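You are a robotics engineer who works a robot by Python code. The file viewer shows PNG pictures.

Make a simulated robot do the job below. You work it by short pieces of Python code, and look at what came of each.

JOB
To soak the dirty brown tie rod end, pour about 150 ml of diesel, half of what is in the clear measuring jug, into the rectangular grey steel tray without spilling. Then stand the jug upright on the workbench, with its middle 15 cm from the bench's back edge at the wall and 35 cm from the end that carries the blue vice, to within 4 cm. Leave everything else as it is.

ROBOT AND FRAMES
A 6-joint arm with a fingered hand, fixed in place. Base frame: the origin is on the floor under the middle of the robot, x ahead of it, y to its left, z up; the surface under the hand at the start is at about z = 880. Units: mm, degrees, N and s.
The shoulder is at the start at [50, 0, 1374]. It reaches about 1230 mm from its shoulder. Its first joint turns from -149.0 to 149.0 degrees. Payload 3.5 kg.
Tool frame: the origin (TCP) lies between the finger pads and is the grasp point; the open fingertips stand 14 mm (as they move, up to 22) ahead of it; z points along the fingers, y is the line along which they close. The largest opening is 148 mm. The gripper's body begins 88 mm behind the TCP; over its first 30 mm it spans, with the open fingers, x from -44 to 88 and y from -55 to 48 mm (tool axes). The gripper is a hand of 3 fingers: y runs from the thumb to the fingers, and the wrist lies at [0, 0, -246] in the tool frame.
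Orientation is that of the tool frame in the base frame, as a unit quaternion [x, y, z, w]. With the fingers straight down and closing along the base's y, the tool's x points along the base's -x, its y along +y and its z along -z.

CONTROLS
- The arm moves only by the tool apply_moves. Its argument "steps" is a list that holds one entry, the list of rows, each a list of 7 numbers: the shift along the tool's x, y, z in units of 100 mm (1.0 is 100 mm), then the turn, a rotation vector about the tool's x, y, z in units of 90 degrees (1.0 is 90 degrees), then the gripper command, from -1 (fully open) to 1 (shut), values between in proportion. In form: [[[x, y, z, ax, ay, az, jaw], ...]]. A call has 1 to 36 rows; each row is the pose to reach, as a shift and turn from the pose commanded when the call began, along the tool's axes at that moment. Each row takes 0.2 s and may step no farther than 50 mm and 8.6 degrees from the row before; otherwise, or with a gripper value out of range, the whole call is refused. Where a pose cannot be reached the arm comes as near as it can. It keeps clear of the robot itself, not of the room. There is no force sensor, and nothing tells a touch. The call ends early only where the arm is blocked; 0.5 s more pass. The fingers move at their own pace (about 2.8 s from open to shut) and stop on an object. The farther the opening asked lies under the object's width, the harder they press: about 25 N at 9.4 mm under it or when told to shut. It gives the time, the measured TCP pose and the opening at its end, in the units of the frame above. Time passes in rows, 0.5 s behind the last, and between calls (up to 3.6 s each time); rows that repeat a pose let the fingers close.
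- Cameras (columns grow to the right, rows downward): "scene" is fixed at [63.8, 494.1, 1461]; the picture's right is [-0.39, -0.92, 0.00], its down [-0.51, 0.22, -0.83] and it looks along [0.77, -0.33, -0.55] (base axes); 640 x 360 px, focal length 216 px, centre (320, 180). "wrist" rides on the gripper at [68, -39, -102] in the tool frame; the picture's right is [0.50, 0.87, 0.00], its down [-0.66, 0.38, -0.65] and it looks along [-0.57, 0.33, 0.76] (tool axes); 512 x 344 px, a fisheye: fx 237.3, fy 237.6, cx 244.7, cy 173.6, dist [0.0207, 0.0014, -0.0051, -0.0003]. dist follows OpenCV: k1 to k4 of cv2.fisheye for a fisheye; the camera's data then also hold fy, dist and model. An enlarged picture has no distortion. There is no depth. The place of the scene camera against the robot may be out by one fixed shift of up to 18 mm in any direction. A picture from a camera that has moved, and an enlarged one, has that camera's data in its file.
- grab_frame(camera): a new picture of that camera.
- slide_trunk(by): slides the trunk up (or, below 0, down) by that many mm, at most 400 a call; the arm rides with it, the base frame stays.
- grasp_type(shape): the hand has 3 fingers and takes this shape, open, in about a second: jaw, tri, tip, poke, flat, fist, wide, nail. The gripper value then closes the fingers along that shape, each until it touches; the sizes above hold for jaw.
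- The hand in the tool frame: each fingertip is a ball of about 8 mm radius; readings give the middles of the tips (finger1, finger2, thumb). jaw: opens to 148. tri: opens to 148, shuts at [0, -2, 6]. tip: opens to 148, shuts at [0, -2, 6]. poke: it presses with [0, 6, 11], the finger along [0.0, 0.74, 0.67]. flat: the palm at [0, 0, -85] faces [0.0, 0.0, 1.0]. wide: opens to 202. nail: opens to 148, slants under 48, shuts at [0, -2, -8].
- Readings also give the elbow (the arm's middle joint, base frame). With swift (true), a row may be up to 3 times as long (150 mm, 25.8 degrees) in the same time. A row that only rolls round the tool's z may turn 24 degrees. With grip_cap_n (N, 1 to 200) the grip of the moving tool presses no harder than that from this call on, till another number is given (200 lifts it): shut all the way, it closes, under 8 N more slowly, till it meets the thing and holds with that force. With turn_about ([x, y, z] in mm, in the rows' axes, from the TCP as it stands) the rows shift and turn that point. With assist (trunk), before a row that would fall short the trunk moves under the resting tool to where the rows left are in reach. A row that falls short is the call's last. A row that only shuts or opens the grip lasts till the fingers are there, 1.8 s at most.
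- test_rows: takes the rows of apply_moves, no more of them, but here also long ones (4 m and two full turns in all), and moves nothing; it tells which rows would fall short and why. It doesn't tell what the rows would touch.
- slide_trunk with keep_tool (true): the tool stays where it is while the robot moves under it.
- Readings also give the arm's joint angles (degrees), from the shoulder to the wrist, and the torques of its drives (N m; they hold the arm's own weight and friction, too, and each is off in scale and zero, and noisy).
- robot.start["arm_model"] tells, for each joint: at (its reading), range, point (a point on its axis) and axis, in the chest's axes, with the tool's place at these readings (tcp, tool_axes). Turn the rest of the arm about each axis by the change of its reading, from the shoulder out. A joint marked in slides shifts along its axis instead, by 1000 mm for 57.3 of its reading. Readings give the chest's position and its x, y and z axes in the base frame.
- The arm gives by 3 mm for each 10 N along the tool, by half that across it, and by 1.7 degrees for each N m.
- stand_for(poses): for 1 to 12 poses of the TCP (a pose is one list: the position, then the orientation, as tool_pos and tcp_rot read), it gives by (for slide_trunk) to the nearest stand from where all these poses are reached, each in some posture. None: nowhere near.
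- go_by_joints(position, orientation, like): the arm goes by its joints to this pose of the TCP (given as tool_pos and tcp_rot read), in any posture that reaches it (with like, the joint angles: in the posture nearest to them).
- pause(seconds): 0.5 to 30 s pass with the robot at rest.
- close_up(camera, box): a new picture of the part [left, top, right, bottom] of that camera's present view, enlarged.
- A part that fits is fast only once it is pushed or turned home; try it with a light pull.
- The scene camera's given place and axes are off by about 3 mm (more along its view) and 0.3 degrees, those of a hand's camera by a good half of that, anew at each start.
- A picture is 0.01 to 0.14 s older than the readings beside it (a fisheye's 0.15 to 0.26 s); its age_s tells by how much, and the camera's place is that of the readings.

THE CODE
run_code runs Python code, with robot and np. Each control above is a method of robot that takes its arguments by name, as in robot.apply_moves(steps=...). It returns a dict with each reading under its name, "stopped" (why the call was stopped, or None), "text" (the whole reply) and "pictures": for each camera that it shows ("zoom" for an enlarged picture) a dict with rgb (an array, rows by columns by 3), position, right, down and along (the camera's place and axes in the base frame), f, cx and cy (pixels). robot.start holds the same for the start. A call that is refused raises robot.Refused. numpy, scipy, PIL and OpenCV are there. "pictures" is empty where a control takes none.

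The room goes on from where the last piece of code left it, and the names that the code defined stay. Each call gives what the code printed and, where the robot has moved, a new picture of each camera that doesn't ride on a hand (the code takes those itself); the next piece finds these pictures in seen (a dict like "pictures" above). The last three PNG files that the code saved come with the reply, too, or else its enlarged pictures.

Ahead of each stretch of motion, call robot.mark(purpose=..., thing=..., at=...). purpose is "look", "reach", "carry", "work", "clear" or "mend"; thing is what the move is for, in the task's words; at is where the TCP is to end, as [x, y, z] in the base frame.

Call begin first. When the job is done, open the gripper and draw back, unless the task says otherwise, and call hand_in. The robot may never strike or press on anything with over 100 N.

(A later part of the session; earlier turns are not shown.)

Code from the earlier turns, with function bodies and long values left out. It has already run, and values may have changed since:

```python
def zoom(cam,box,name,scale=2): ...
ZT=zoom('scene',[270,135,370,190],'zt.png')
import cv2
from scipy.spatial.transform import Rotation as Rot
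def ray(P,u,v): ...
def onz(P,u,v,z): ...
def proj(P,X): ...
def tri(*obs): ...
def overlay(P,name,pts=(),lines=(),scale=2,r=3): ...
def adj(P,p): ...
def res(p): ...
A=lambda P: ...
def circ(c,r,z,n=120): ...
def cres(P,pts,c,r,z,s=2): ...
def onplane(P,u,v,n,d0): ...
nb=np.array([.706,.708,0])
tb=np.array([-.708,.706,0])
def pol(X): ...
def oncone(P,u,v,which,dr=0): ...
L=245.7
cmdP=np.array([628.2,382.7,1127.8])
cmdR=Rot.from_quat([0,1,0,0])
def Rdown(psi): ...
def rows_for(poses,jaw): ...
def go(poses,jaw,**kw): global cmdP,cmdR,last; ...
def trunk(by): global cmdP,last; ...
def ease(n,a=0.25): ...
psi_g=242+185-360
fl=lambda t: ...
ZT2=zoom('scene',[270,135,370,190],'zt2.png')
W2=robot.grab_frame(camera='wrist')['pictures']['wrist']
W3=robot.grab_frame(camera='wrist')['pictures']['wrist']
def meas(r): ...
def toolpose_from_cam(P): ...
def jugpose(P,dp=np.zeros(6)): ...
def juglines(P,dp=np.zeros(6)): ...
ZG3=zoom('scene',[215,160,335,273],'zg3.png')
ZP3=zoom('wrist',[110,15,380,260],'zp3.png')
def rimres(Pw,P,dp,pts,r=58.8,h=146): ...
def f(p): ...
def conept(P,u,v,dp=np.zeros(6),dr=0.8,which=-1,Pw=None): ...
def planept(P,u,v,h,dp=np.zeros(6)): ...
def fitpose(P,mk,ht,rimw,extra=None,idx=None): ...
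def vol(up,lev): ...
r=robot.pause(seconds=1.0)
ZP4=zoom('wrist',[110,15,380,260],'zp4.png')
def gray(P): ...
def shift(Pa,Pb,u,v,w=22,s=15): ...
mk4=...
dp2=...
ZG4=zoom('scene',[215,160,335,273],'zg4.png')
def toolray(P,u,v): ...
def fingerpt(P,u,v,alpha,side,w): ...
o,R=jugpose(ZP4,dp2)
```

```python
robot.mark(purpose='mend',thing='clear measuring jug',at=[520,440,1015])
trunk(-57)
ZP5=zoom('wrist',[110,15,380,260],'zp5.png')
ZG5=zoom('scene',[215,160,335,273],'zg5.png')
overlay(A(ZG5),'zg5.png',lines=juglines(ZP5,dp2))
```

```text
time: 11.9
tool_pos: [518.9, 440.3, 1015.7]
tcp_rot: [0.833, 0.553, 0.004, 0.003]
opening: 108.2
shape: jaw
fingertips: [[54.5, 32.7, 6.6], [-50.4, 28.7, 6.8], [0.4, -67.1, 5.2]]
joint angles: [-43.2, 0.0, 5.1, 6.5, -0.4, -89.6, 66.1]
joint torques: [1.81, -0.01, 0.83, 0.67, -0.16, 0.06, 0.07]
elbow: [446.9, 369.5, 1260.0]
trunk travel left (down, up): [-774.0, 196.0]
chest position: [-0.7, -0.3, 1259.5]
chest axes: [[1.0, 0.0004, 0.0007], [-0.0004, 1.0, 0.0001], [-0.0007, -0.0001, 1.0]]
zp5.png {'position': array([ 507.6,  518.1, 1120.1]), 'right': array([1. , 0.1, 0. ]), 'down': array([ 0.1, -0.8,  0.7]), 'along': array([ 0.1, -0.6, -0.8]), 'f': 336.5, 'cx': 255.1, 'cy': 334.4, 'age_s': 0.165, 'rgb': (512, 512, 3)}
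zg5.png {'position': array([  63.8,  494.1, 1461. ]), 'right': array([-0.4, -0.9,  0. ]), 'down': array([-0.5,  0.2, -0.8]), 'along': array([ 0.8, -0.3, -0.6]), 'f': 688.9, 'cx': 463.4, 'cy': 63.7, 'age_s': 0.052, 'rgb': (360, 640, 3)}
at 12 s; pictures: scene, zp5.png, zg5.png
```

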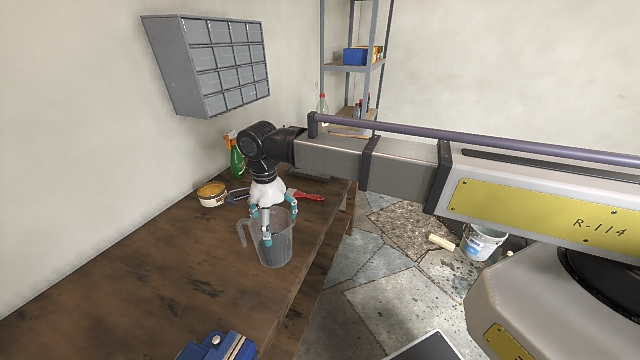

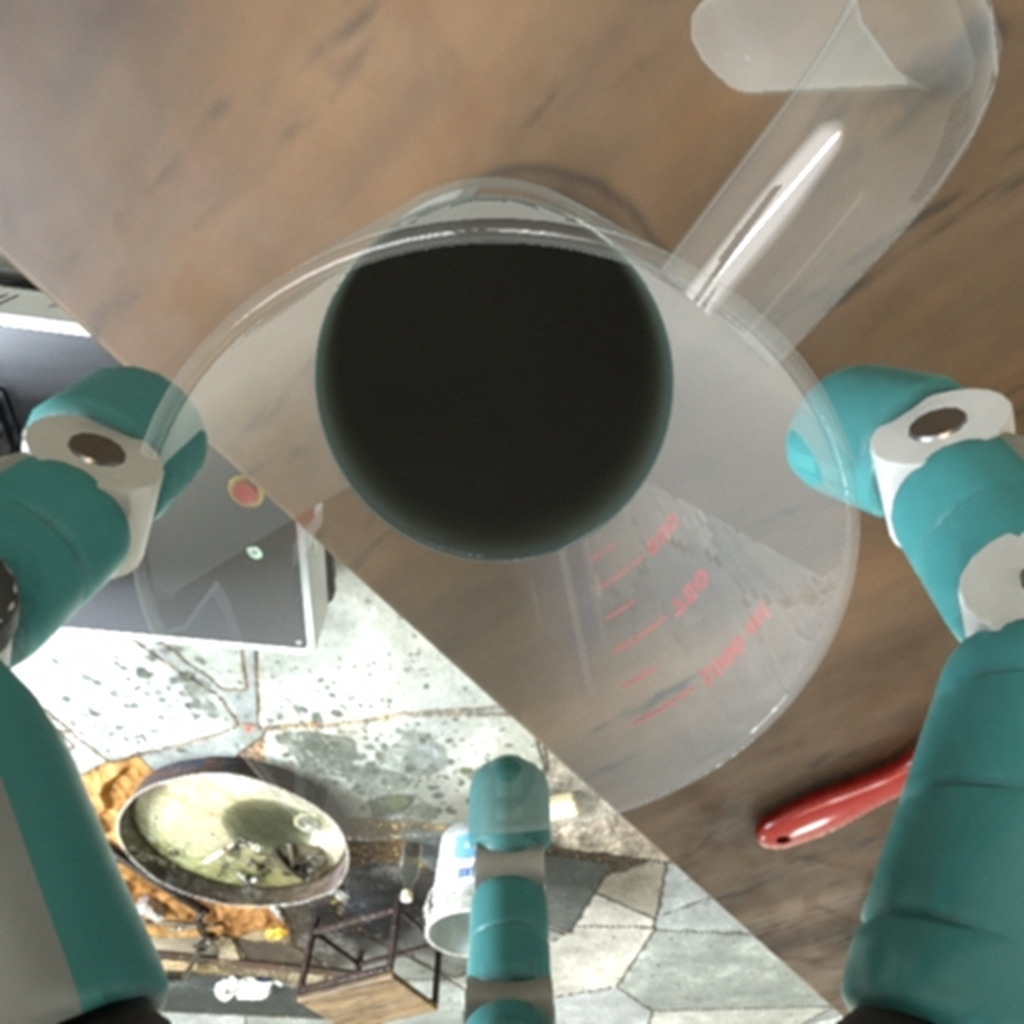

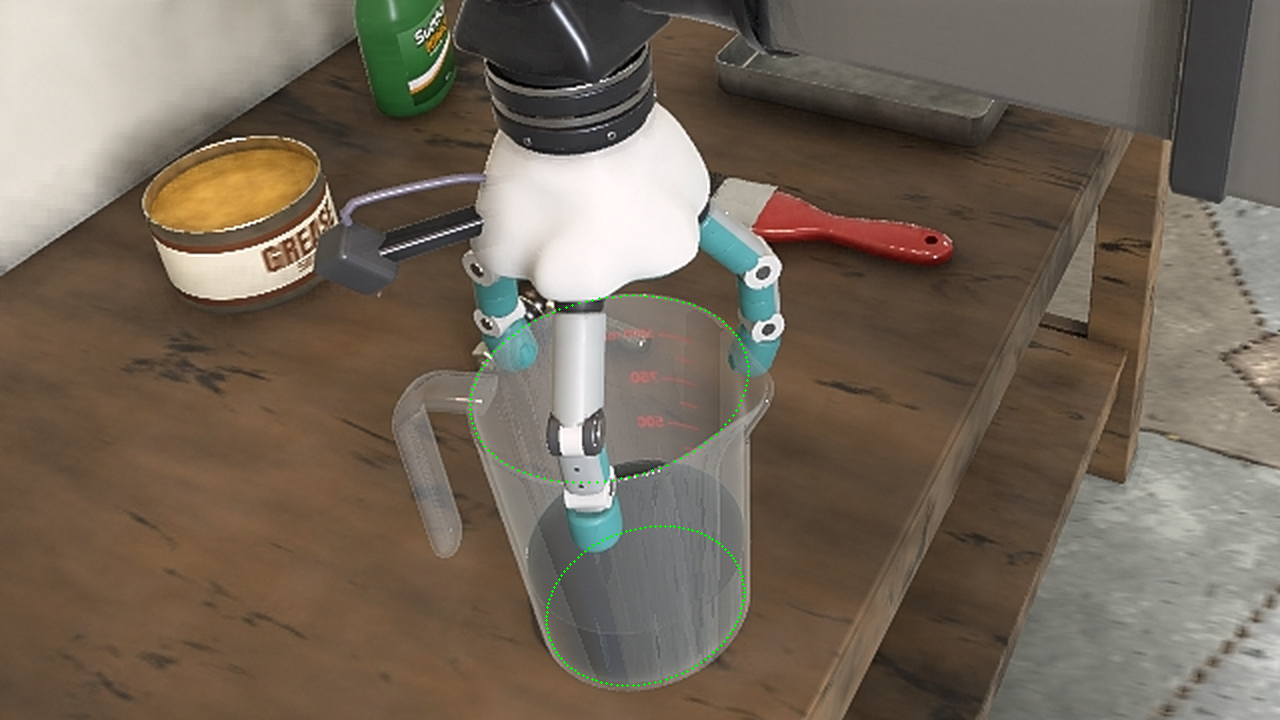

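```python
o,R=jugpose(ZP5,dp2);print(o,R[:,2].round(3).tolist())
c1=o[:2]
p_meas=toolpose_from_cam(ZP5)[0]
tgt=np.array([c1[0],c1[1],cmdP[2]])
print(tgt)
robot.mark(purpose='mend',thing='clear measuring jug',at=[float(c1[0]),float(c1[1]),994])
P0=cmdP.copy()
ss=[0,0,0.1,0.35,0.65,0.9,1]
go([(P0+(tgt-P0)*s,Rdown(psi_g-1)) if s>0 else (P0,cmdR) for s in ss],-1.0)
ZP6=zoom('wrist',[110,15,380,260],'zp6.png')
ZG6=zoom('scene',[215,160,335,273],'zg6.png')
```

```text
[512.  448.3 880.5] [0.037, -0.015, 0.999]
[ 512.   448.3 1012.8]
time: 15.1
tool_pos: [513.2, 447.6, 1012.9]
tcp_rot: [0.839, 0.544, 0.0, -0.001]
opening: 147.3
shape: jaw
fingertips: [[71.2, 41.0, 6.3], [-70.8, 40.8, 5.5], [-0.5, -81.8, 5.5]]
joint angles: [-44.0, 0.0, 5.1, 6.5, 0.0, -89.9, 68.0]
joint torques: [-0.02, -0.02, -0.21, -0.19, 0.04, 0.0, 0.01]
elbow: [440.4, 377.0, 1258.4]
joints allow a turn about the tool's z of: [100.0, -240.0]
trunk travel left (down, up): [-774.0, 196.0]
chest position: [-0.2, 0.7, 1258.8]
chest axes: [[1.0, 0.0, 0.0], [0.0, 1.0, -0.0002], [0.0, 0.0002, 1.0]]
zp6.png {'position': array([ 503.4,  524.2, 1117.6]), 'right': array([1. , 0.1, 0. ]), 'down': array([ 0.1, -0.8,  0.7]), 'along': array([ 0.1, -0.7, -0.8]), 'f': 336.5, 'cx': 255.1, 'cy': 334.4, 'age_s': 0.19, 'rgb': (512, 512, 3)}
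zg6.png {'position': array([  63.8,  494.1, 1461. ]), 'right': array([-0.4, -0.9,  0. ]), 'down': array([-0.5,  0.2, -0.8]), 'along': array([ 0.8, -0.3, -0.6]), 'f': 688.9, 'cx': 463.4, 'cy': 63.7, 'age_s': 0.044, 'rgb': (360, 640, 3)}
at 15 s; pictures: scene, zp6.png, zg6.png
```

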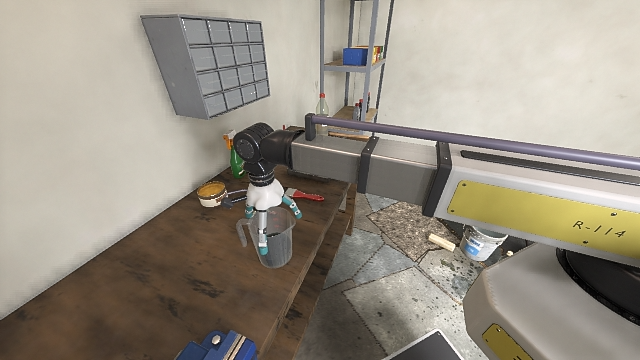

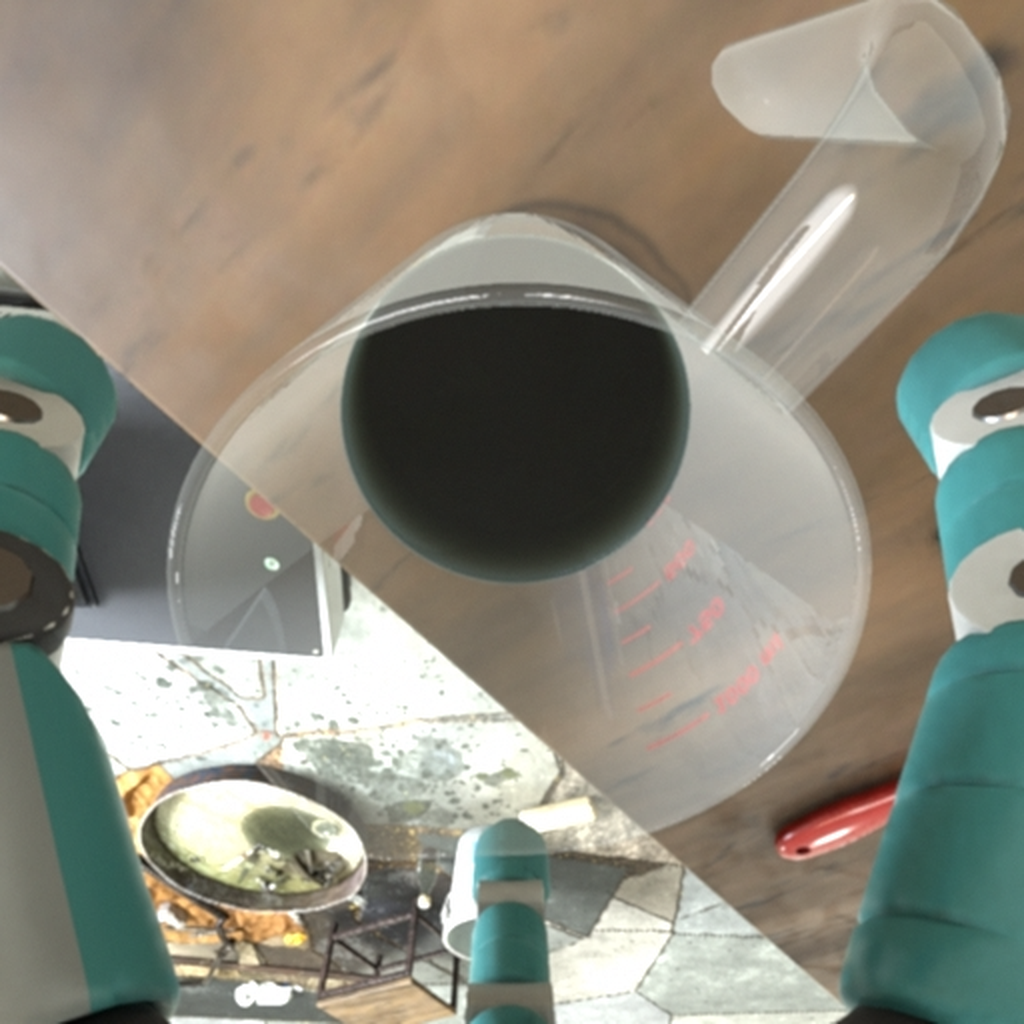

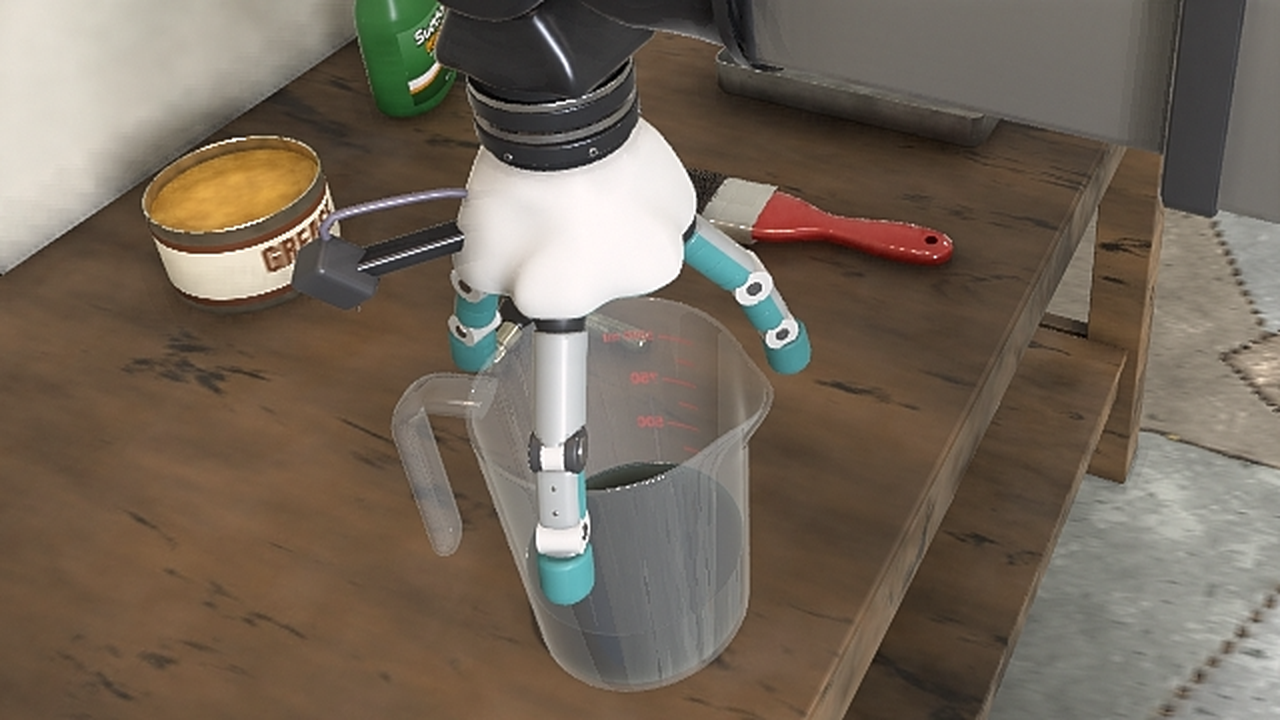

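```python
robot.mark(purpose='mend',thing='clear measuring jug',at=[512,448,994])
trunk(-19)
ZP7=zoom('wrist',[95,15,395,300],'zp7.png')
JAW=1-2*97/148
go([(cmdP,cmdR)]*4,JAW)
ZP8=zoom('wrist',[95,15,395,300],'zp8.png')
ZG8=zoom('scene',[215,160,335,273],'zg8.png')
```

```text
time: 16.0
tool_pos: [512.5, 446.7, 995.1]
tcp_rot: [0.839, 0.544, 0.0, -0.001]
opening: 147.3
shape: jaw
fingertips: [[71.2, 41.0, 6.3], [-70.8, 40.8, 5.5], [-0.5, -81.8, 5.5]]
joint angles: [-44.0, 0.0, 5.1, 6.5, 0.0, -89.9, 68.0]
joint torques: [-0.41, 0.02, 0.14, 0.19, 0.04, 0.0, 0.01]
elbow: [439.8, 375.1, 1240.2]
trunk travel left (down, up): [-755.0, 215.0]
chest position: [1.3, 0.1, 1240.3]
chest axes: [[1.0, 0.0, 0.0], [0.0, 1.0, -0.0002], [0.0, 0.0002, 1.0]]
zp7.png {'position': array([ 505.5,  525.1, 1097.2]), 'right': array([1. , 0.1, 0. ]), 'down': array([ 0.1, -0.8,  0.7]), 'along': array([ 0.1, -0.6, -0.8]), 'f': 292.0, 'cx': 255.1, 'cy': 291.1, 'age_s': 0.187, 'rgb': (512, 512, 3)}
time: 18.2
tool_pos: [512.5, 446.7, 995.1]
tcp_rot: [0.838, 0.545, 0.002, 0.001]
opening: 108.2
shape: jaw
fingertips: [[54.1, 31.3, 5.8], [-54.1, 30.5, 5.8], [-0.3, -60.7, 6.1]]
joint angles: [-44.1, 0.0, 5.1, 6.5, -0.1, -89.9, 68.1]
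joint torques: [-0.05, 0.02, 0.44, 0.29, 0.16, 0.05, -0.01]
elbow: [439.8, 375.1, 1240.2]
joints allow a turn about the tool's z of: [100.0, -240.0]
trunk travel left (down, up): [-755.0, 215.0]
chest position: [1.4, 0.1, 1240.3]
chest axes: [[1.0, 0.0, -0.0001], [0.0, 1.0, -0.0002], [0.0001, 0.0002, 1.0]]
zp8.png {'position': array([ 503.6,  525.3, 1097.7]), 'right': array([1. , 0.1, 0. ]), 'down': array([ 0.1, -0.8,  0.7]), 'along': array([ 0.1, -0.7, -0.8]), 'f': 292.0, 'cx': 255.1, 'cy': 291.1, 'age_s': 0.193, 'rgb': (512, 512, 3)}
zg8.png {'position': array([  63.8,  494.1, 1461. ]), 'right': array([-0.4, -0.9,  0. ]), 'down': array([-0.5,  0.2, -0.8]), 'along': array([ 0.8, -0.3, -0.6]), 'f': 688.9, 'cx': 463.4, 'cy': 63.7, 'age_s': 0.047, 'rgb': (360, 640, 3)}
at 18 s; pictures: scene, zp7.png, zp8.png, zg8.png
```

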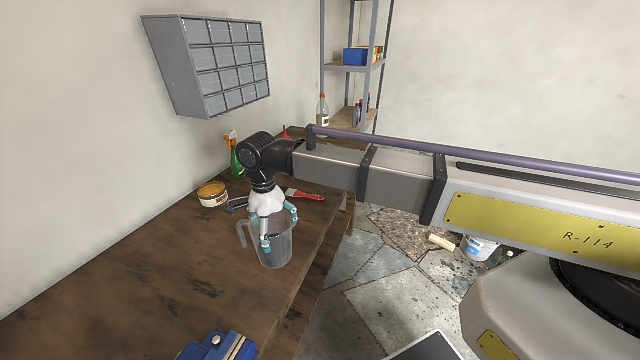

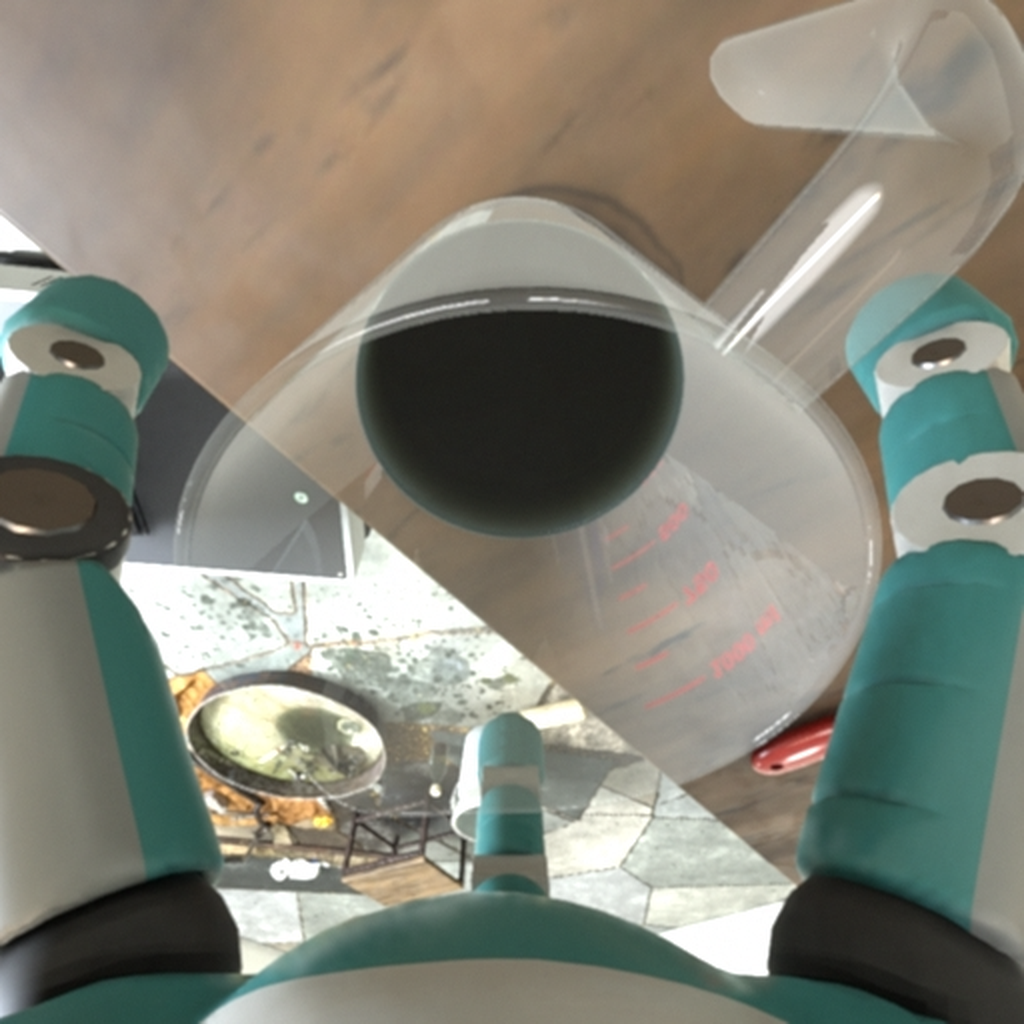

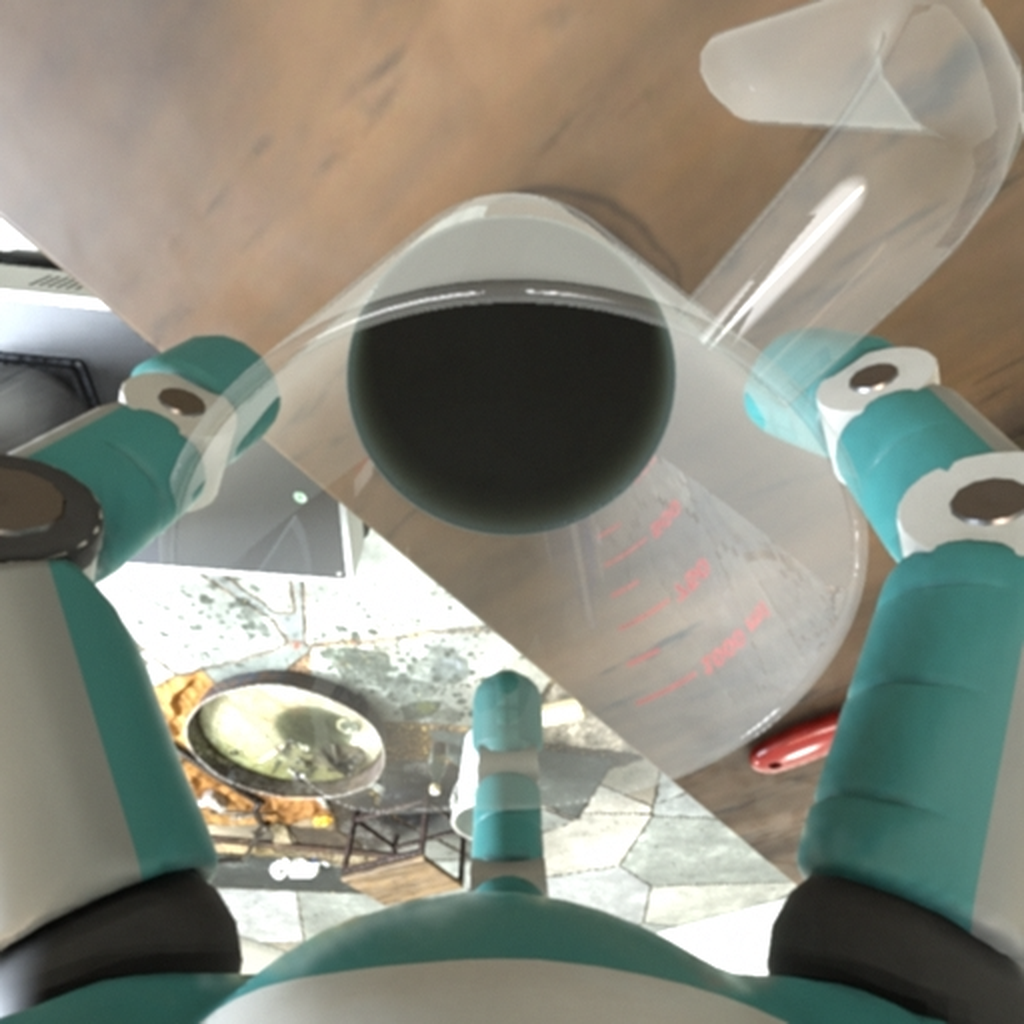

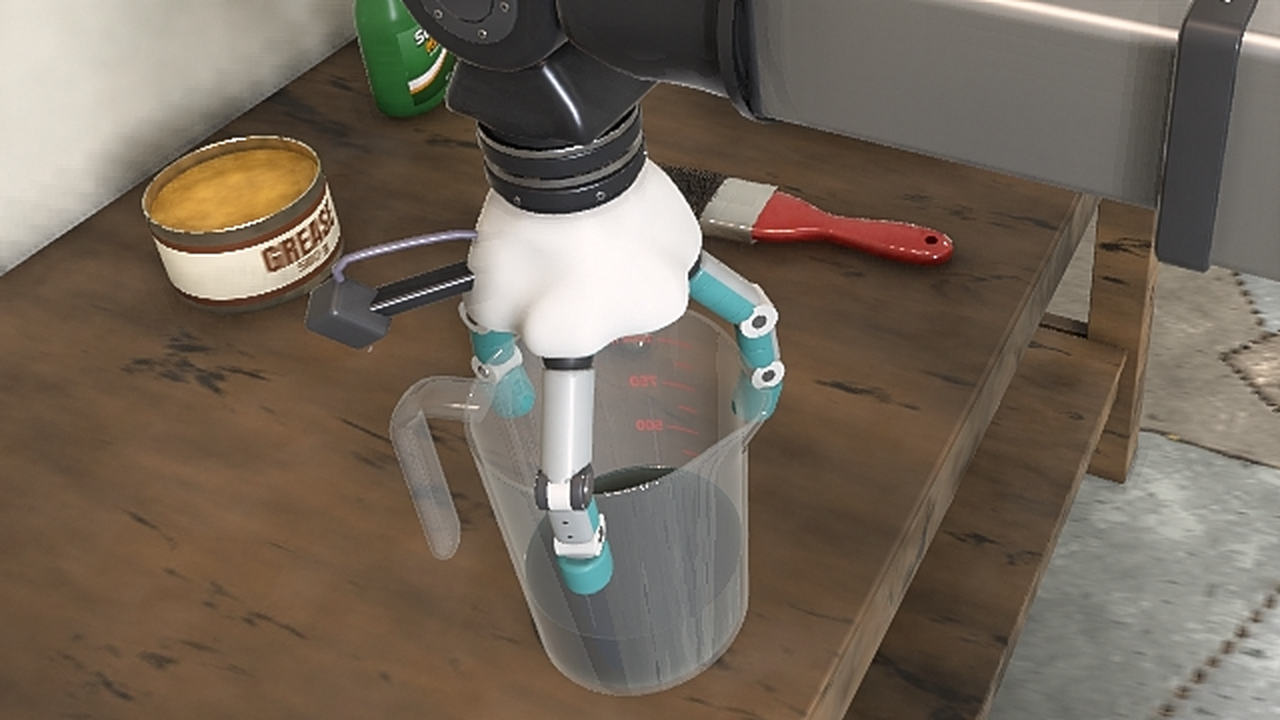

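```python
mk8=[(638,703),(698,676),(628,663),(661,649),(618,629),(668,602),(611,598),(639,583),(604,566),(648,542),(598,539),(620,527)]
rim8=[(500,280),(400,289),(300,340),(220,408),(160,520),(640,292),(690,311),(810,410),(858,490),(866,570),(840,655),(780,722),(700,768)]
dp8=fitpose(ZP8,mk8,[(700,60),(921,128)],rim8)
o,R=jugpose(ZP8,dp8);print(o,R[:,2].round(3).tolist(),np.degrees(np.arctan2(R[1,0],R[0,0]))%360)
robot.mark(purpose='carry',thing='clear measuring jug',at=[512,447,1055])
trunk(60)
ZP9=zoom('wrist',[95,15,395,300],'zp9.png')
for p in [(360,320),(650,310),(730,650),(680,550),(750,90),(510,230)]: print(p,shift(ZP8,ZP9,*p))
overlay(ZP9,'zp9.png',lines=juglines(ZP9,dp8))
ZG9=zoom('scene',[215,160,335,273],'zg9.png')
overlay(A(ZG9),'zg9.png',lines=juglines(ZP9,dp8))
```

```text
dp [0.09, 0.73, 16.26, -0.09, -0.11, 0.25] res [-0.4  0.1 -0.5 -1.2  0.1  2.1 -0.5  2.1  1.   0.3  0.3  0.1  0.5  0.
  0.5 -0.   0.   0.4 -0.1  0.5  0.5 -0.2  0.6 -0.4 -0.9 -0.6  0.6  0.3
  0.1  0.9 -0.7 -1.   0.3  0.6  0.4 -1.5 -0.8 -0.3  1.4  1.8  0.7]
[512.7 448.5 878.3] [0.0, -0.002, 1.0] 241.21980010394958
time: 19.5
tool_pos: [512.2, 447.8, 1055.6]
tcp_rot: [0.839, 0.545, 0.0, 0.0]
opening: 108.2
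shape: jaw
fingertips: [[54.1, 31.3, 5.8], [-54.1, 30.5, 5.8], [-0.3, -60.7, 6.1]]
joint angles: [-44.0, 0.0, 5.1, 6.5, 0.0, -89.9, 68.0]
joint torques: [-0.1, 0.01, 0.02, 0.03, 0.02, 0.0, 0.0]
elbow: [440.0, 377.9, 1301.3]
trunk travel left (down, up): [-815.0, 155.0]
chest position: [0.6, 1.2, 1300.4]
chest axes: [[1.0, 0.0, -0.0002], [0.0, 1.0, -0.0004], [0.0002, 0.0004, 1.0]]
zp9.png {'position': array([ 504.8,  525.2, 1159.7]), 'right': array([1. , 0.1, 0. ]), 'down': array([ 0.1, -0.8,  0.7]), 'along': array([ 0.1, -0.7, -0.8]), 'f': 292.0, 'cx': 255.1, 'cy': 291.1, 'age_s': 0.163, 'rgb': (512, 512, 3)}
(360, 320) (-0.5, 0.0, 0.99)
(650, 310) (0.0, 0.0, 0.99)
(730, 650) (-10.0, -21.0, 0.28)
(680, 550) (-30.0, -25.5, 0.27)
(750, 90) (-1.0, 0.0, 0.98)
(510, 230) (-1.0, -0.5, 0.98)
zg9.png {'position': array([  63.8,  494.1, 1461. ]), 'right': array([-0.4, -0.9,  0. ]), 'down': array([-0.5,  0.2, -0.8]), 'along': array([ 0.8, -0.3, -0.6]), 'f': 688.9, 'cx': 463.4, 'cy': 63.7, 'age_s': 0.051, 'rgb': (360, 640, 3)}
at 20 s; pictures: scene, zp9.png, zg9.png
```

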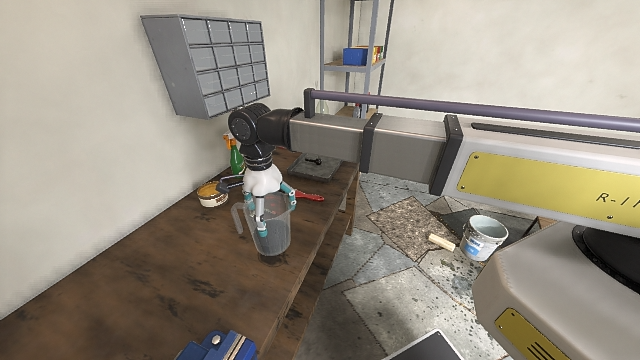

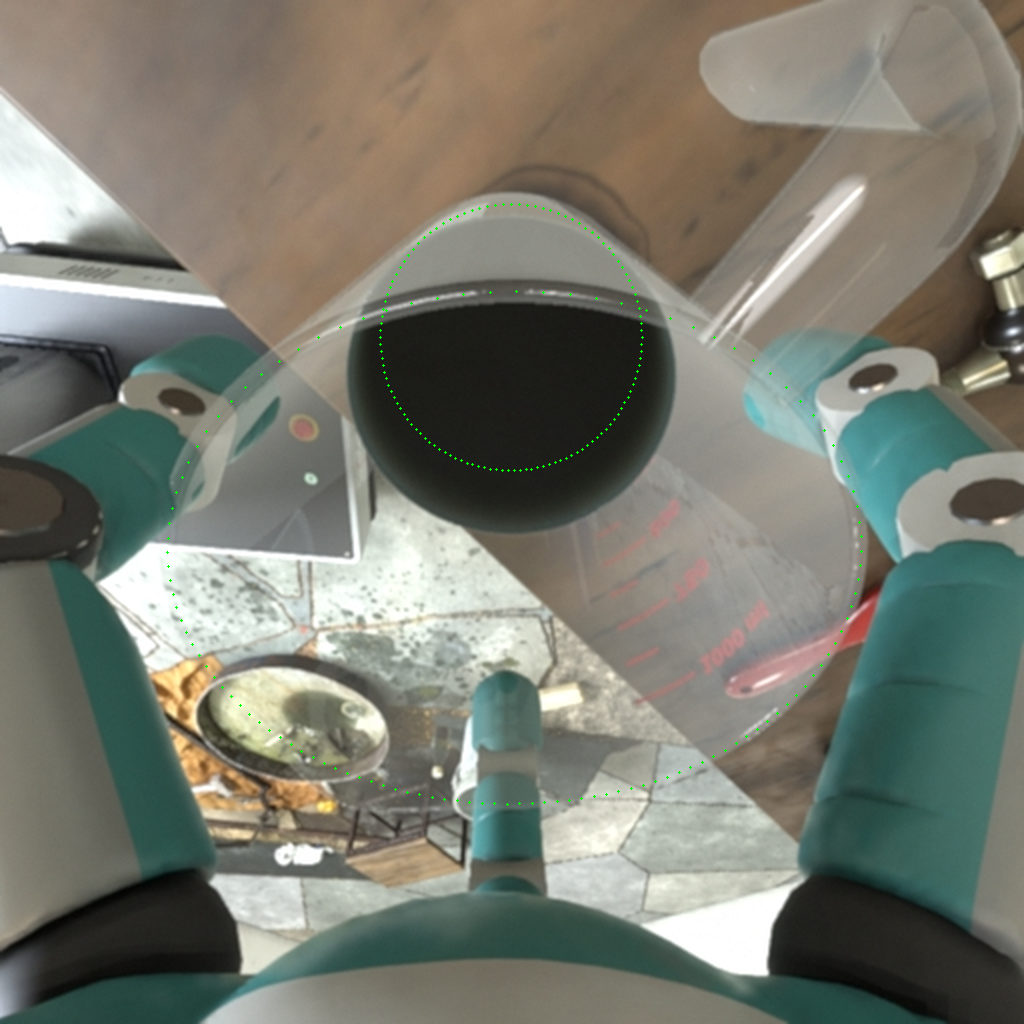

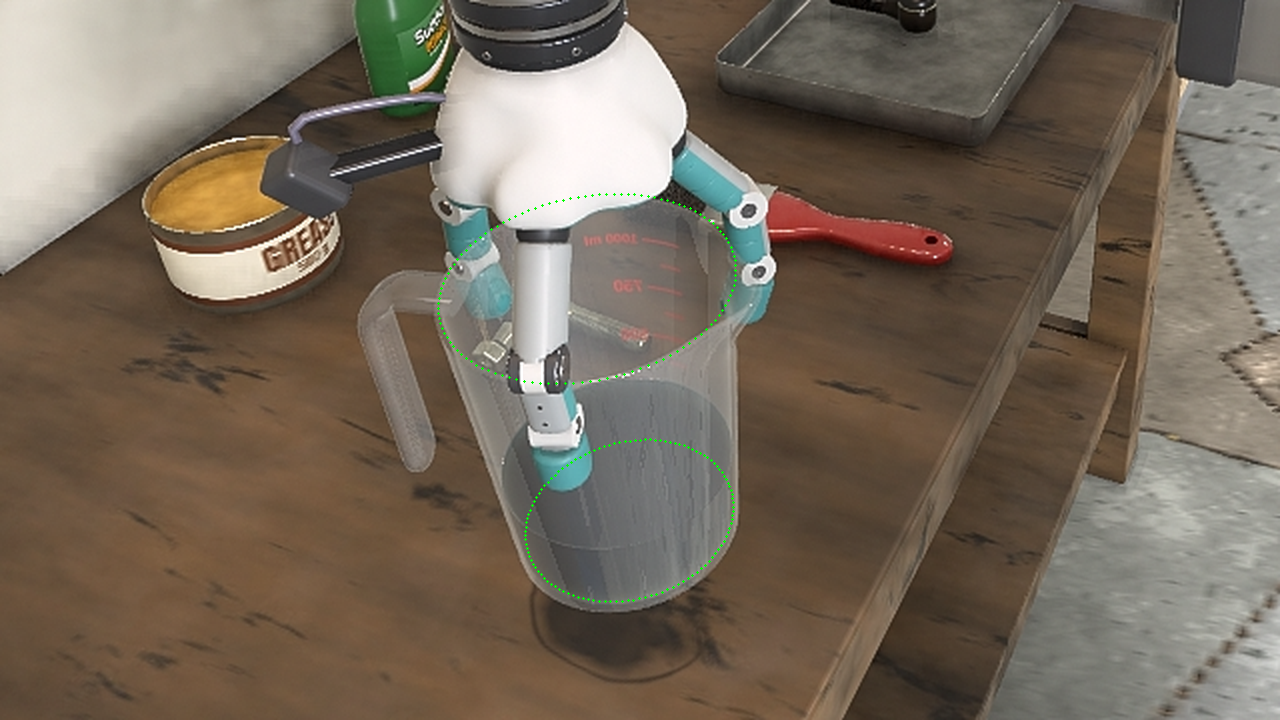

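```python
ALPHA=184.8
lip_t=np.array([70*np.cos(np.radians(ALPHA)),70*np.sin(np.radians(ALPHA)),-30.])
def Rpour(az,th):
    s=np.array([np.cos(np.radians(az)),np.sin(np.radians(az)),0]);return Rot.from_rotvec(np.cross([0,0,1.],s)*np.radians(th))*Rdown(az+ALPHA)
def ppose(lipxy,az,th,zw=None):
    if zw is None: zw=(cmdP-cmdR.apply([0,0,L]))[2]
    R=Rpour(az,th);p=np.zeros(3);p[:2]=np.array(lipxy)-R.apply(lip_t)[:2];p[2]=zw+R.apply([0,0,L])[2];return p,R
# sample points of jug and hand in the tool frame
a=np.radians(ALPHA);es=np.array([np.cos(a),np.sin(a),0]);ez=np.array([0,0,-1.]);ey=np.cross(ez,es)
JP=np.vstack([circ([0,0],49.5+0.072*h,h,48) for h in range(0,147,6)]+[np.array([[-112,y,h] for y in(-11,11) for h in range(15,141,10)]),np.array([[72,0,146]])])
JT=JP@np.array([es,ey,ez])+[0,0,116]
HP=np.array([[r*np.cos(np.radians(al)),r*np.sin(np.radians(al)),z] for al in(30,150,270) for r,z in((72,16),(82,-15),(82,-50),(55,-90))]+[[85,-50,-102]])
ALLP=np.vstack([JT,HP])
obst={'stud':(968,114,14,957),'spray':(1047,504,50,1130),'funnel':(1293,203,62,1020),'bottle':(1346,-71,48,1200),'grease':(882,623,55,945),'rod':(720,440,60,915)}
def clear(poses):
    out={k:1e9 for k in obst};zmin=1e9;cab=1e9
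    for p,R in poses:
        X=R.apply(ALLP)+p;zmin=min(zmin,X[:,2].min())
        for k,(x,y,r,zt) in obst.items():
            d=np.hypot(np.maximum(np.hypot(X[:,0]-x,X[:,1]-y)-r,0),np.maximum(X[:,2]-zt,0)).min();out[k]=min(out[k],round(d))
        w=p-R.apply([0,0,L]);cab=min(cab,np.hypot(max(1040-w@nb,0),max(w@tb+255,0)))
    return out,'zmin',round(zmin),'wrist to cabinet',round(cab)
LIP=np.array([1045.,58.]);AZ=183.3
lip0=(cmdP+cmdR.apply(lip_t))[:2];az_now=psi_g-1-ALPHA+360
sm=lambda x:(lambda t:t*t*(3-2*t))(np.clip(x,0,1))
N=34;S=ease(N,0.3);T=(np.arange(N)+1)/N
poses=[ppose(lip0+(LIP-lip0)*s,az_now+(AZ-az_now)*s,50*sm((t-0.33)/0.67)) for s,t in zip(S,T)]
print(clear(poses))
print('steps',max(np.linalg.norm(poses[i+1][0]-poses[i][0]) for i in range(N-1)),max(np.degrees((poses[i][1].inv()*poses[i+1][1]).magnitude()) for i in range(N-1)))
print(np.array([np.hypot(*((p-R.apply([0,0,L]))[:2]-[50,0])) for p,R in poses]))
t=robot.test_rows(steps=rows_for(poses,JAW));print(t['text'])
```

```text
({'stud': 24, 'spray': 156, 'funnel': 78, 'bottle': 107, 'grease': 174, 'rod': 23}, 'zmin', 934, 'wrist to cabinet', 303)
steps 29.513102020646972 4.032915697547072
[644.6 645.8 647.7 650.6 654.9 660.8 668.4 678.  689.3 702.1 715.8 729.8
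 742.6 754.2 764.9 774.6 783.5 791.8 799.4 806.7 813.8 820.9 828.2 836.
 844.2 852.2 859.4 865.4 869.8 872.6 874.  874.6 875.1 876.4]
every row is in reach
fingertips at the last pose, as now bent (base frame): [[1155.0, 36.0, 1182.0], [1087.0, 24.0, 1099.0], [1111.0, 121.0, 1135.0]]
at 20 s; pictures: scene
```

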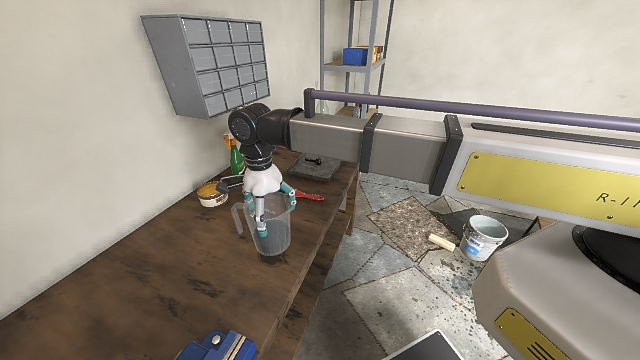

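```python
poses=[ppose(lip0+(LIP-lip0)*s,az_now+(AZ-az_now)*s,50*sm((t-0.22)/0.78)) for s,t in zip(S,T)]
print(clear(poses))
robot.mark(purpose='carry',thing='clear measuring jug to the steel tray',at=[float(v) for v in poses[-1][0]])
go(poses,JAW)
ZQ1=zoom('wrist',[95,15,395,300],'zq1.png')
for p in [(360,320),(650,310),(750,90),(510,230)]: print(p,shift(ZP8,ZQ1,*p))
overlay(ZQ1,'zq1.png',lines=juglines(ZQ1,dp8))
ZR1=zoom('scene',[270,90,400,190],'zr1.png')
overlay(A(ZR1),'zr1.png',lines=juglines(ZQ1,dp8))
WQ1=robot.grab_frame(camera='wrist')['pictures']['wrist']
overlay(WQ1,'wq1.png')
```

```text
({'stud': 34, 'spray': 147, 'funnel': 80, 'bottle': 107, 'grease': 167, 'rod': 23}, 'zmin', 934, 'wrist to cabinet', 323)
time: 26.9
tool_pos: [1113.1, 60.7, 1140.4]
tcp_rot: [0.905, 0.067, 0.421, 0.006]
opening: 107.7
shape: jaw
fingertips: [[54.1, 31.3, 5.8], [-53.5, 28.8, 6.1], [-0.2, -62.2, 6.3]]
joint angles: [-3.3, 0.0, 11.9, 13.1, 0.1, -40.1, 84.9]
joint torques: [-0.42, 0.05, -0.12, -0.11, 0.01, 1.72, 0.04]
elbow: [825.7, 42.7, 1301.3]
joints allow a turn about the tool's z of: [80.0, -250.0]
trunk travel left (down, up): [-815.0, 155.0]
chest position: [0.8, 1.1, 1301.1]
chest axes: [[1.0, 0.0, -0.0005], [0.0, 1.0, -0.0001], [0.0005, 0.0001, 1.0]]
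zq1.png {'position': array([1074.4,  103.3, 1258.5]), 'right': array([ 0.4, -0.8,  0.4]), 'down': array([-0.9, -0.5, -0.1]), 'along': array([ 0.3, -0.4, -0.9]), 'f': 292.0, 'cx': 255.1, 'cy': 291.1, 'age_s': 0.172, 'rgb': (512, 512, 3)}
(360, 320) (-5.0, -2.0, 0.87)
(650, 310) (-16.5, -10.0, 0.38)
(750, 90) (0.0, -5.5, 0.5)
(510, 230) (-5.5, -1.0, 0.75)
zr1.png {'position': array([  63.8,  494.1, 1461. ]), 'right': array([-0.4, -0.9,  0. ]), 'down': array([-0.5,  0.2, -0.8]), 'along': array([ 0.8, -0.3, -0.6]), 'f': 778.4, 'cx': 266.0, 'cy': 324.0, 'age_s': 0.027, 'rgb': (360, 640, 3)}
at 27 s; pictures: scene, zq1.png, zr1.png, wq1.png
```

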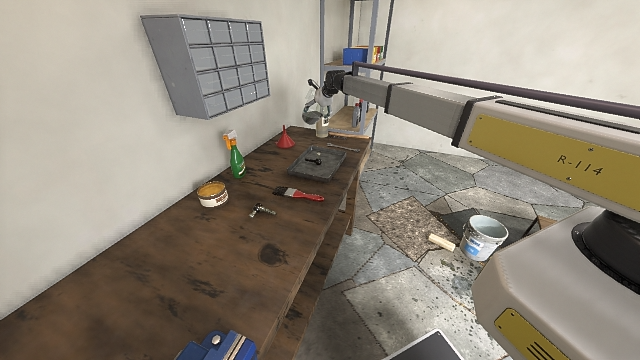

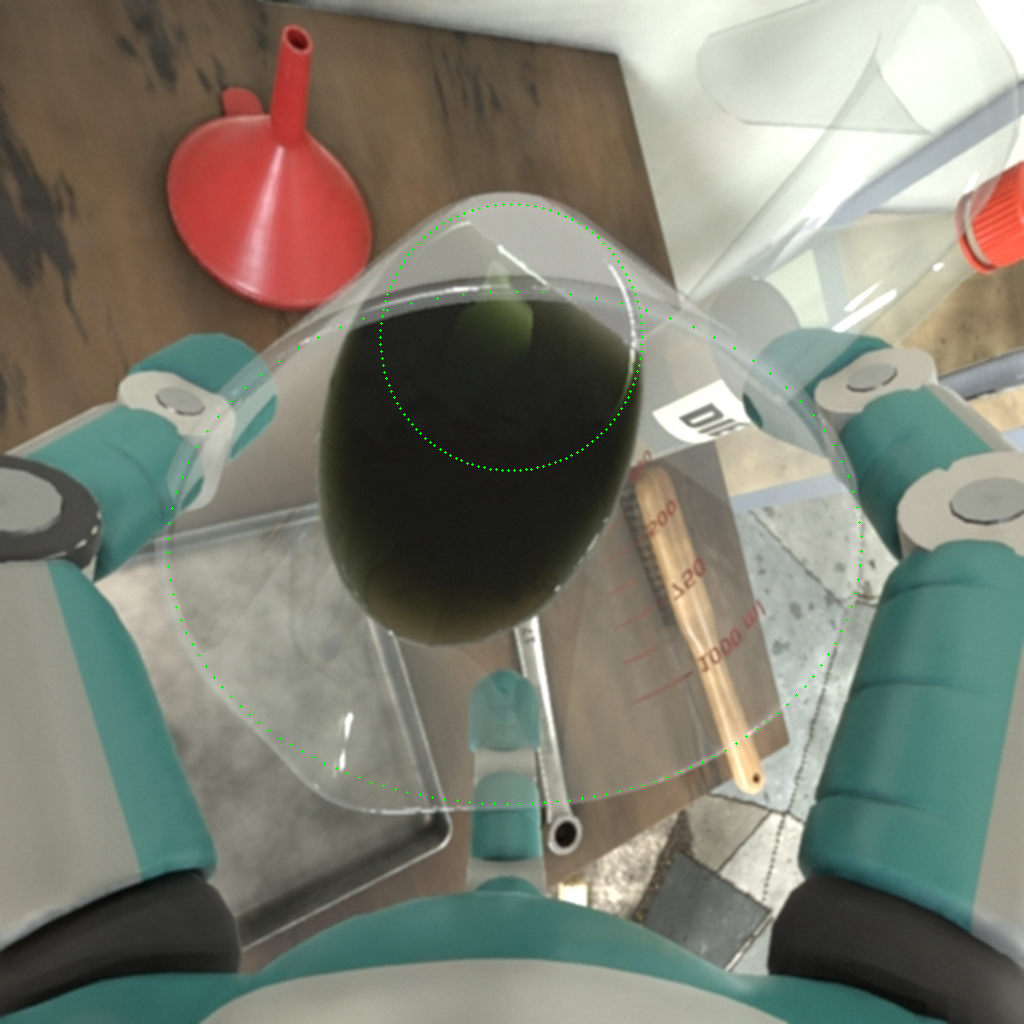

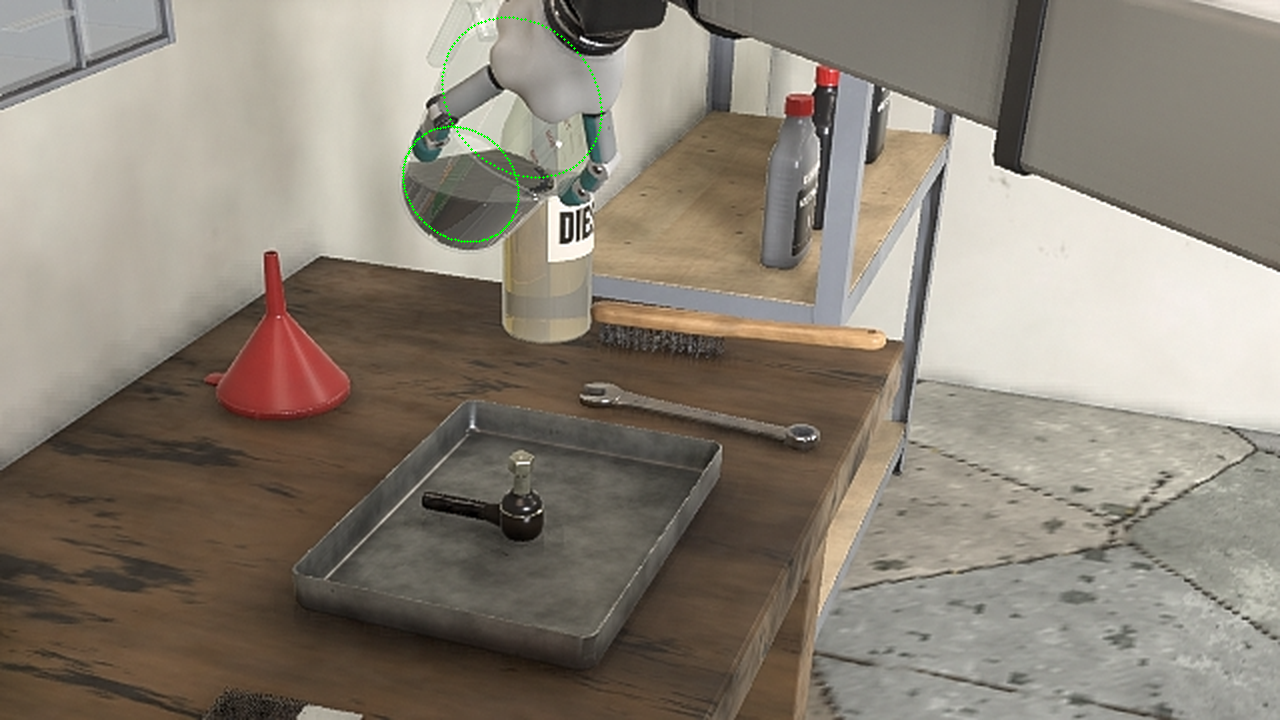

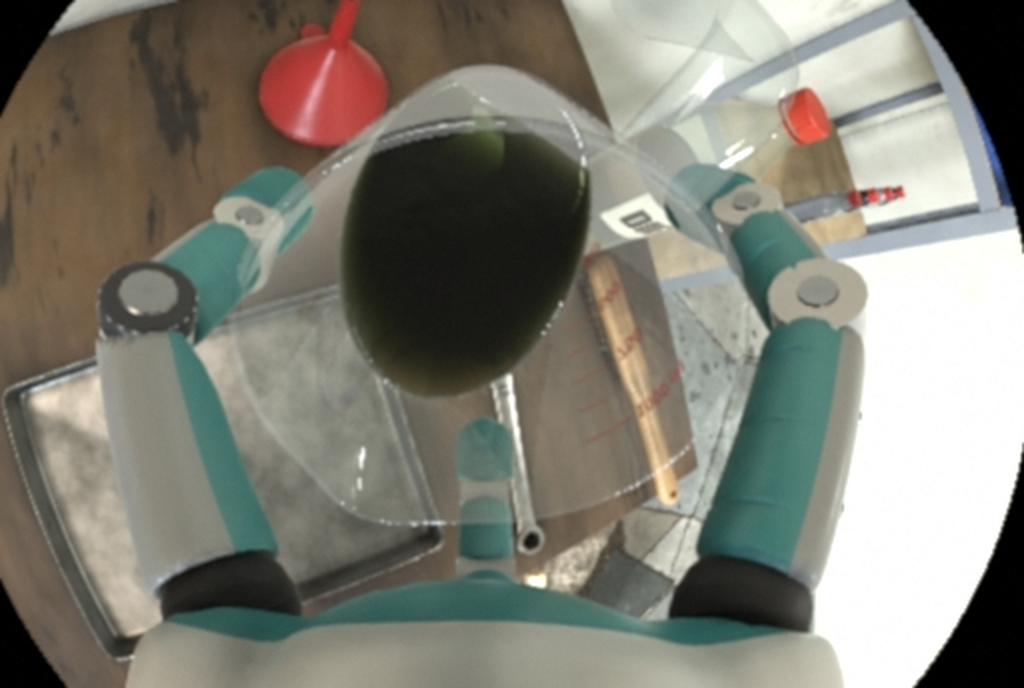

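```python
mkq=[(634,703),(694,676),(624,664),(657,650),(615,629),(664,603),(608,598),(636,583),(602,566),(646,542)]
dpq=fitpose(ZQ1,mkq,[(697,60),(925,131)],[(500,278),(400,287),(300,337),(640,291),(858,490),(862,570),(780,717),(700,766),(600,798),(200,660),(168,590)],idx=list(range(10)))
def innerpt(Pw,P,u,v,dp,s=2):
    o,R=jugpose(Pw,dp);c,d=ray(P,u/s,v/s);c=R.T@(c-o);d=R.T@d
    X=c+np.arange(30,1400,0.05)[:,None]*d
    ins=(np.hypot(*X[:,:2].T)<47.2+0.076*(X[:,2]-4.5))&(X[:,2]>4.5)&(X[:,2]<146)
    if not ins.any(): return None,None
    x=X[np.where(ins)[0][-1]];return x,o+R@x
def level(P,pts,dp):
    o,R=jugpose(P,dp);up=R[2];zs=[]
    for u,v in pts:
        x,X=innerpt(P,P,u,v,dp)
        if x is None: print((u,v),'miss');continue
        zs.append(X[2]);print((u,v),x,round(X[2],1),'ml',round(vol(up,X[2]-o[2])))
    lip=o+R@[70,0,146]
    print('tilt',round(np.degrees(np.arccos(up[2])),2),'side',round(np.degrees(np.arctan2(up[1],-up[0])),1),'lip',lip,'median level',round(np.median(zs),1),'ml',round(vol(up,np.median(zs)-o[2])))
    print('held at lip r=58,64,70:',[round(vol(up,up@[r,0,146])) for r in (58,64,70)])
level(ZQ1,[(319,450),(322,510),(340,575),(375,620),(410,641),(445,646),(490,637),(540,612),(585,560),(618,500),(636,440),(330,380),(470,222),(510,252),(560,290),(620,340)],dpq)
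for nm,a,b in [('fr',(WQ1,441,540),(ZT2,975,222)),('bl',(WQ1,5,397),(ZT,217,442)),('fl',(WQ1,117,658),(ZT2,745,562))]:
    print(nm,onz(a[0],a[1]/2,a[2]/2,908),tri((a[0],a[1]/2,a[2]/2),(A(b[0]),b[1]/2,b[2]/2)))
for p in [(240,318),(300,297),(395,420),(420,480),(340,588)]:
    X=onz(WQ1,p[0]/2,p[1]/2,908);print(p,X,round(X@nb),round(X@tb))
print('far corners',tri((ZQ1,618/2,54/2),(A(ZR1),322/2,256/2)),tri((ZQ1,790/2,743/2),(A(ZR1),903/2,342/2)))
print('funnel tip',tri((ZQ1,296/2,38/2),(A(ZR1),271/2,253/2)),'wrench ring',tri((ZQ1,564/2,833/2),(A(ZR1),802/2,432/2)))
```

```text
dp [-0.07, 0.42, 16.15, -0.35, -0.31, -0.44] res [ 0.1 -0.2 -0.  -1.4  0.5  1.3  0.   1.5  0.9  0.1  0.8 -0.5  0.4 -0.1
  0.4 -0.1 -0.6  0.2 -0.7  0.5  0.8  0.2 -0.3  0.3 -0.1  0.7 -0.7  0.3
 -0.9 -1.   1.1  0.7  0.8 -1.5 -1. ]
(319, 450) [ 30.6 -42.7  74.4] 1094.0 ml 284
(322, 510) [ 40.3 -34.9  85.1] 1093.4 ml 277
(340, 575) [ 49.  -23.   96.2] 1093.8 ml 281
(375, 620) [ 53.8  -8.9 101.7] 1093.4 ml 278
(410, 641) [ 54.6   2.9 102.8] 1093.5 ml 279
(445, 646) [ 52.8  13.4 100.6] 1093.3 ml 276
(490, 637) [47.4 25.8 94.3] 1093.2 ml 275
(540, 612) [37.3 38.  84.5] 1094.5 ml 289
(585, 560) [22.5 46.8 66.8] 1094.2 ml 286
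(618, 500) [ 5.8 50.2 48.1] 1094.8 ml 293
(636, 440) [-9.5 48.2 30.5] 1095.2 ml 297
(330, 380) [ 17.3 -48.5  61.3] 1095.8 ml 303
(470, 222) [-27.2 -34.5   4.5] 1092.8 ml 271
(510, 252) [-27.7 -19.2   4.5] 1093.0 ml 273
(560, 290) [-28.2   1.3   4.5] 1093.2 ml 275
(620, 340) [-27.7  29.2   4.5] 1092.5 ml 268
tilt 49.76 side -0.9 lip [1047.6   57.2 1109.6] median level 1093.5 ml 278
held at lip r=58,64,70: [598, 536, 475]
fr [1014.7  -72.   908. ] (array([1014.2,  -73.5,  905.3]), [0.2, 0.2])
bl [954.8 282.8 908. ] (array([955.5, 283.6, 909. ]), [1.3, 1.3])
fl [807.3 129.8 908. ] (array([807. , 131.6, 906.5]), [1.8, 1.8])
(240, 318) [1096.8  143.4  908. ] 876 -675
(300, 297) [1131.9  112.8  908. ] 879 -722
(395, 420) [1086.4    6.2  908. ] 771 -765
(420, 480) [1053.   -33.2  908. ] 720 -769
(340, 588) [947.6 -11.9 908. ] 661 -679
far corners (array([1635.7,   66.4,  871.6]), [3.0, 3.0]) (array([1191.1, -370.5,  875.6]), [3.1, 3.1])
funnel tip (array([1305.2,  198.8, 1002.1]), [2.1, 2.1]) wrench ring (array([1040.5, -166.6,  887.4]), [1.3, 1.3])
at 27 s; pictures: none, as the robot has not moved
```

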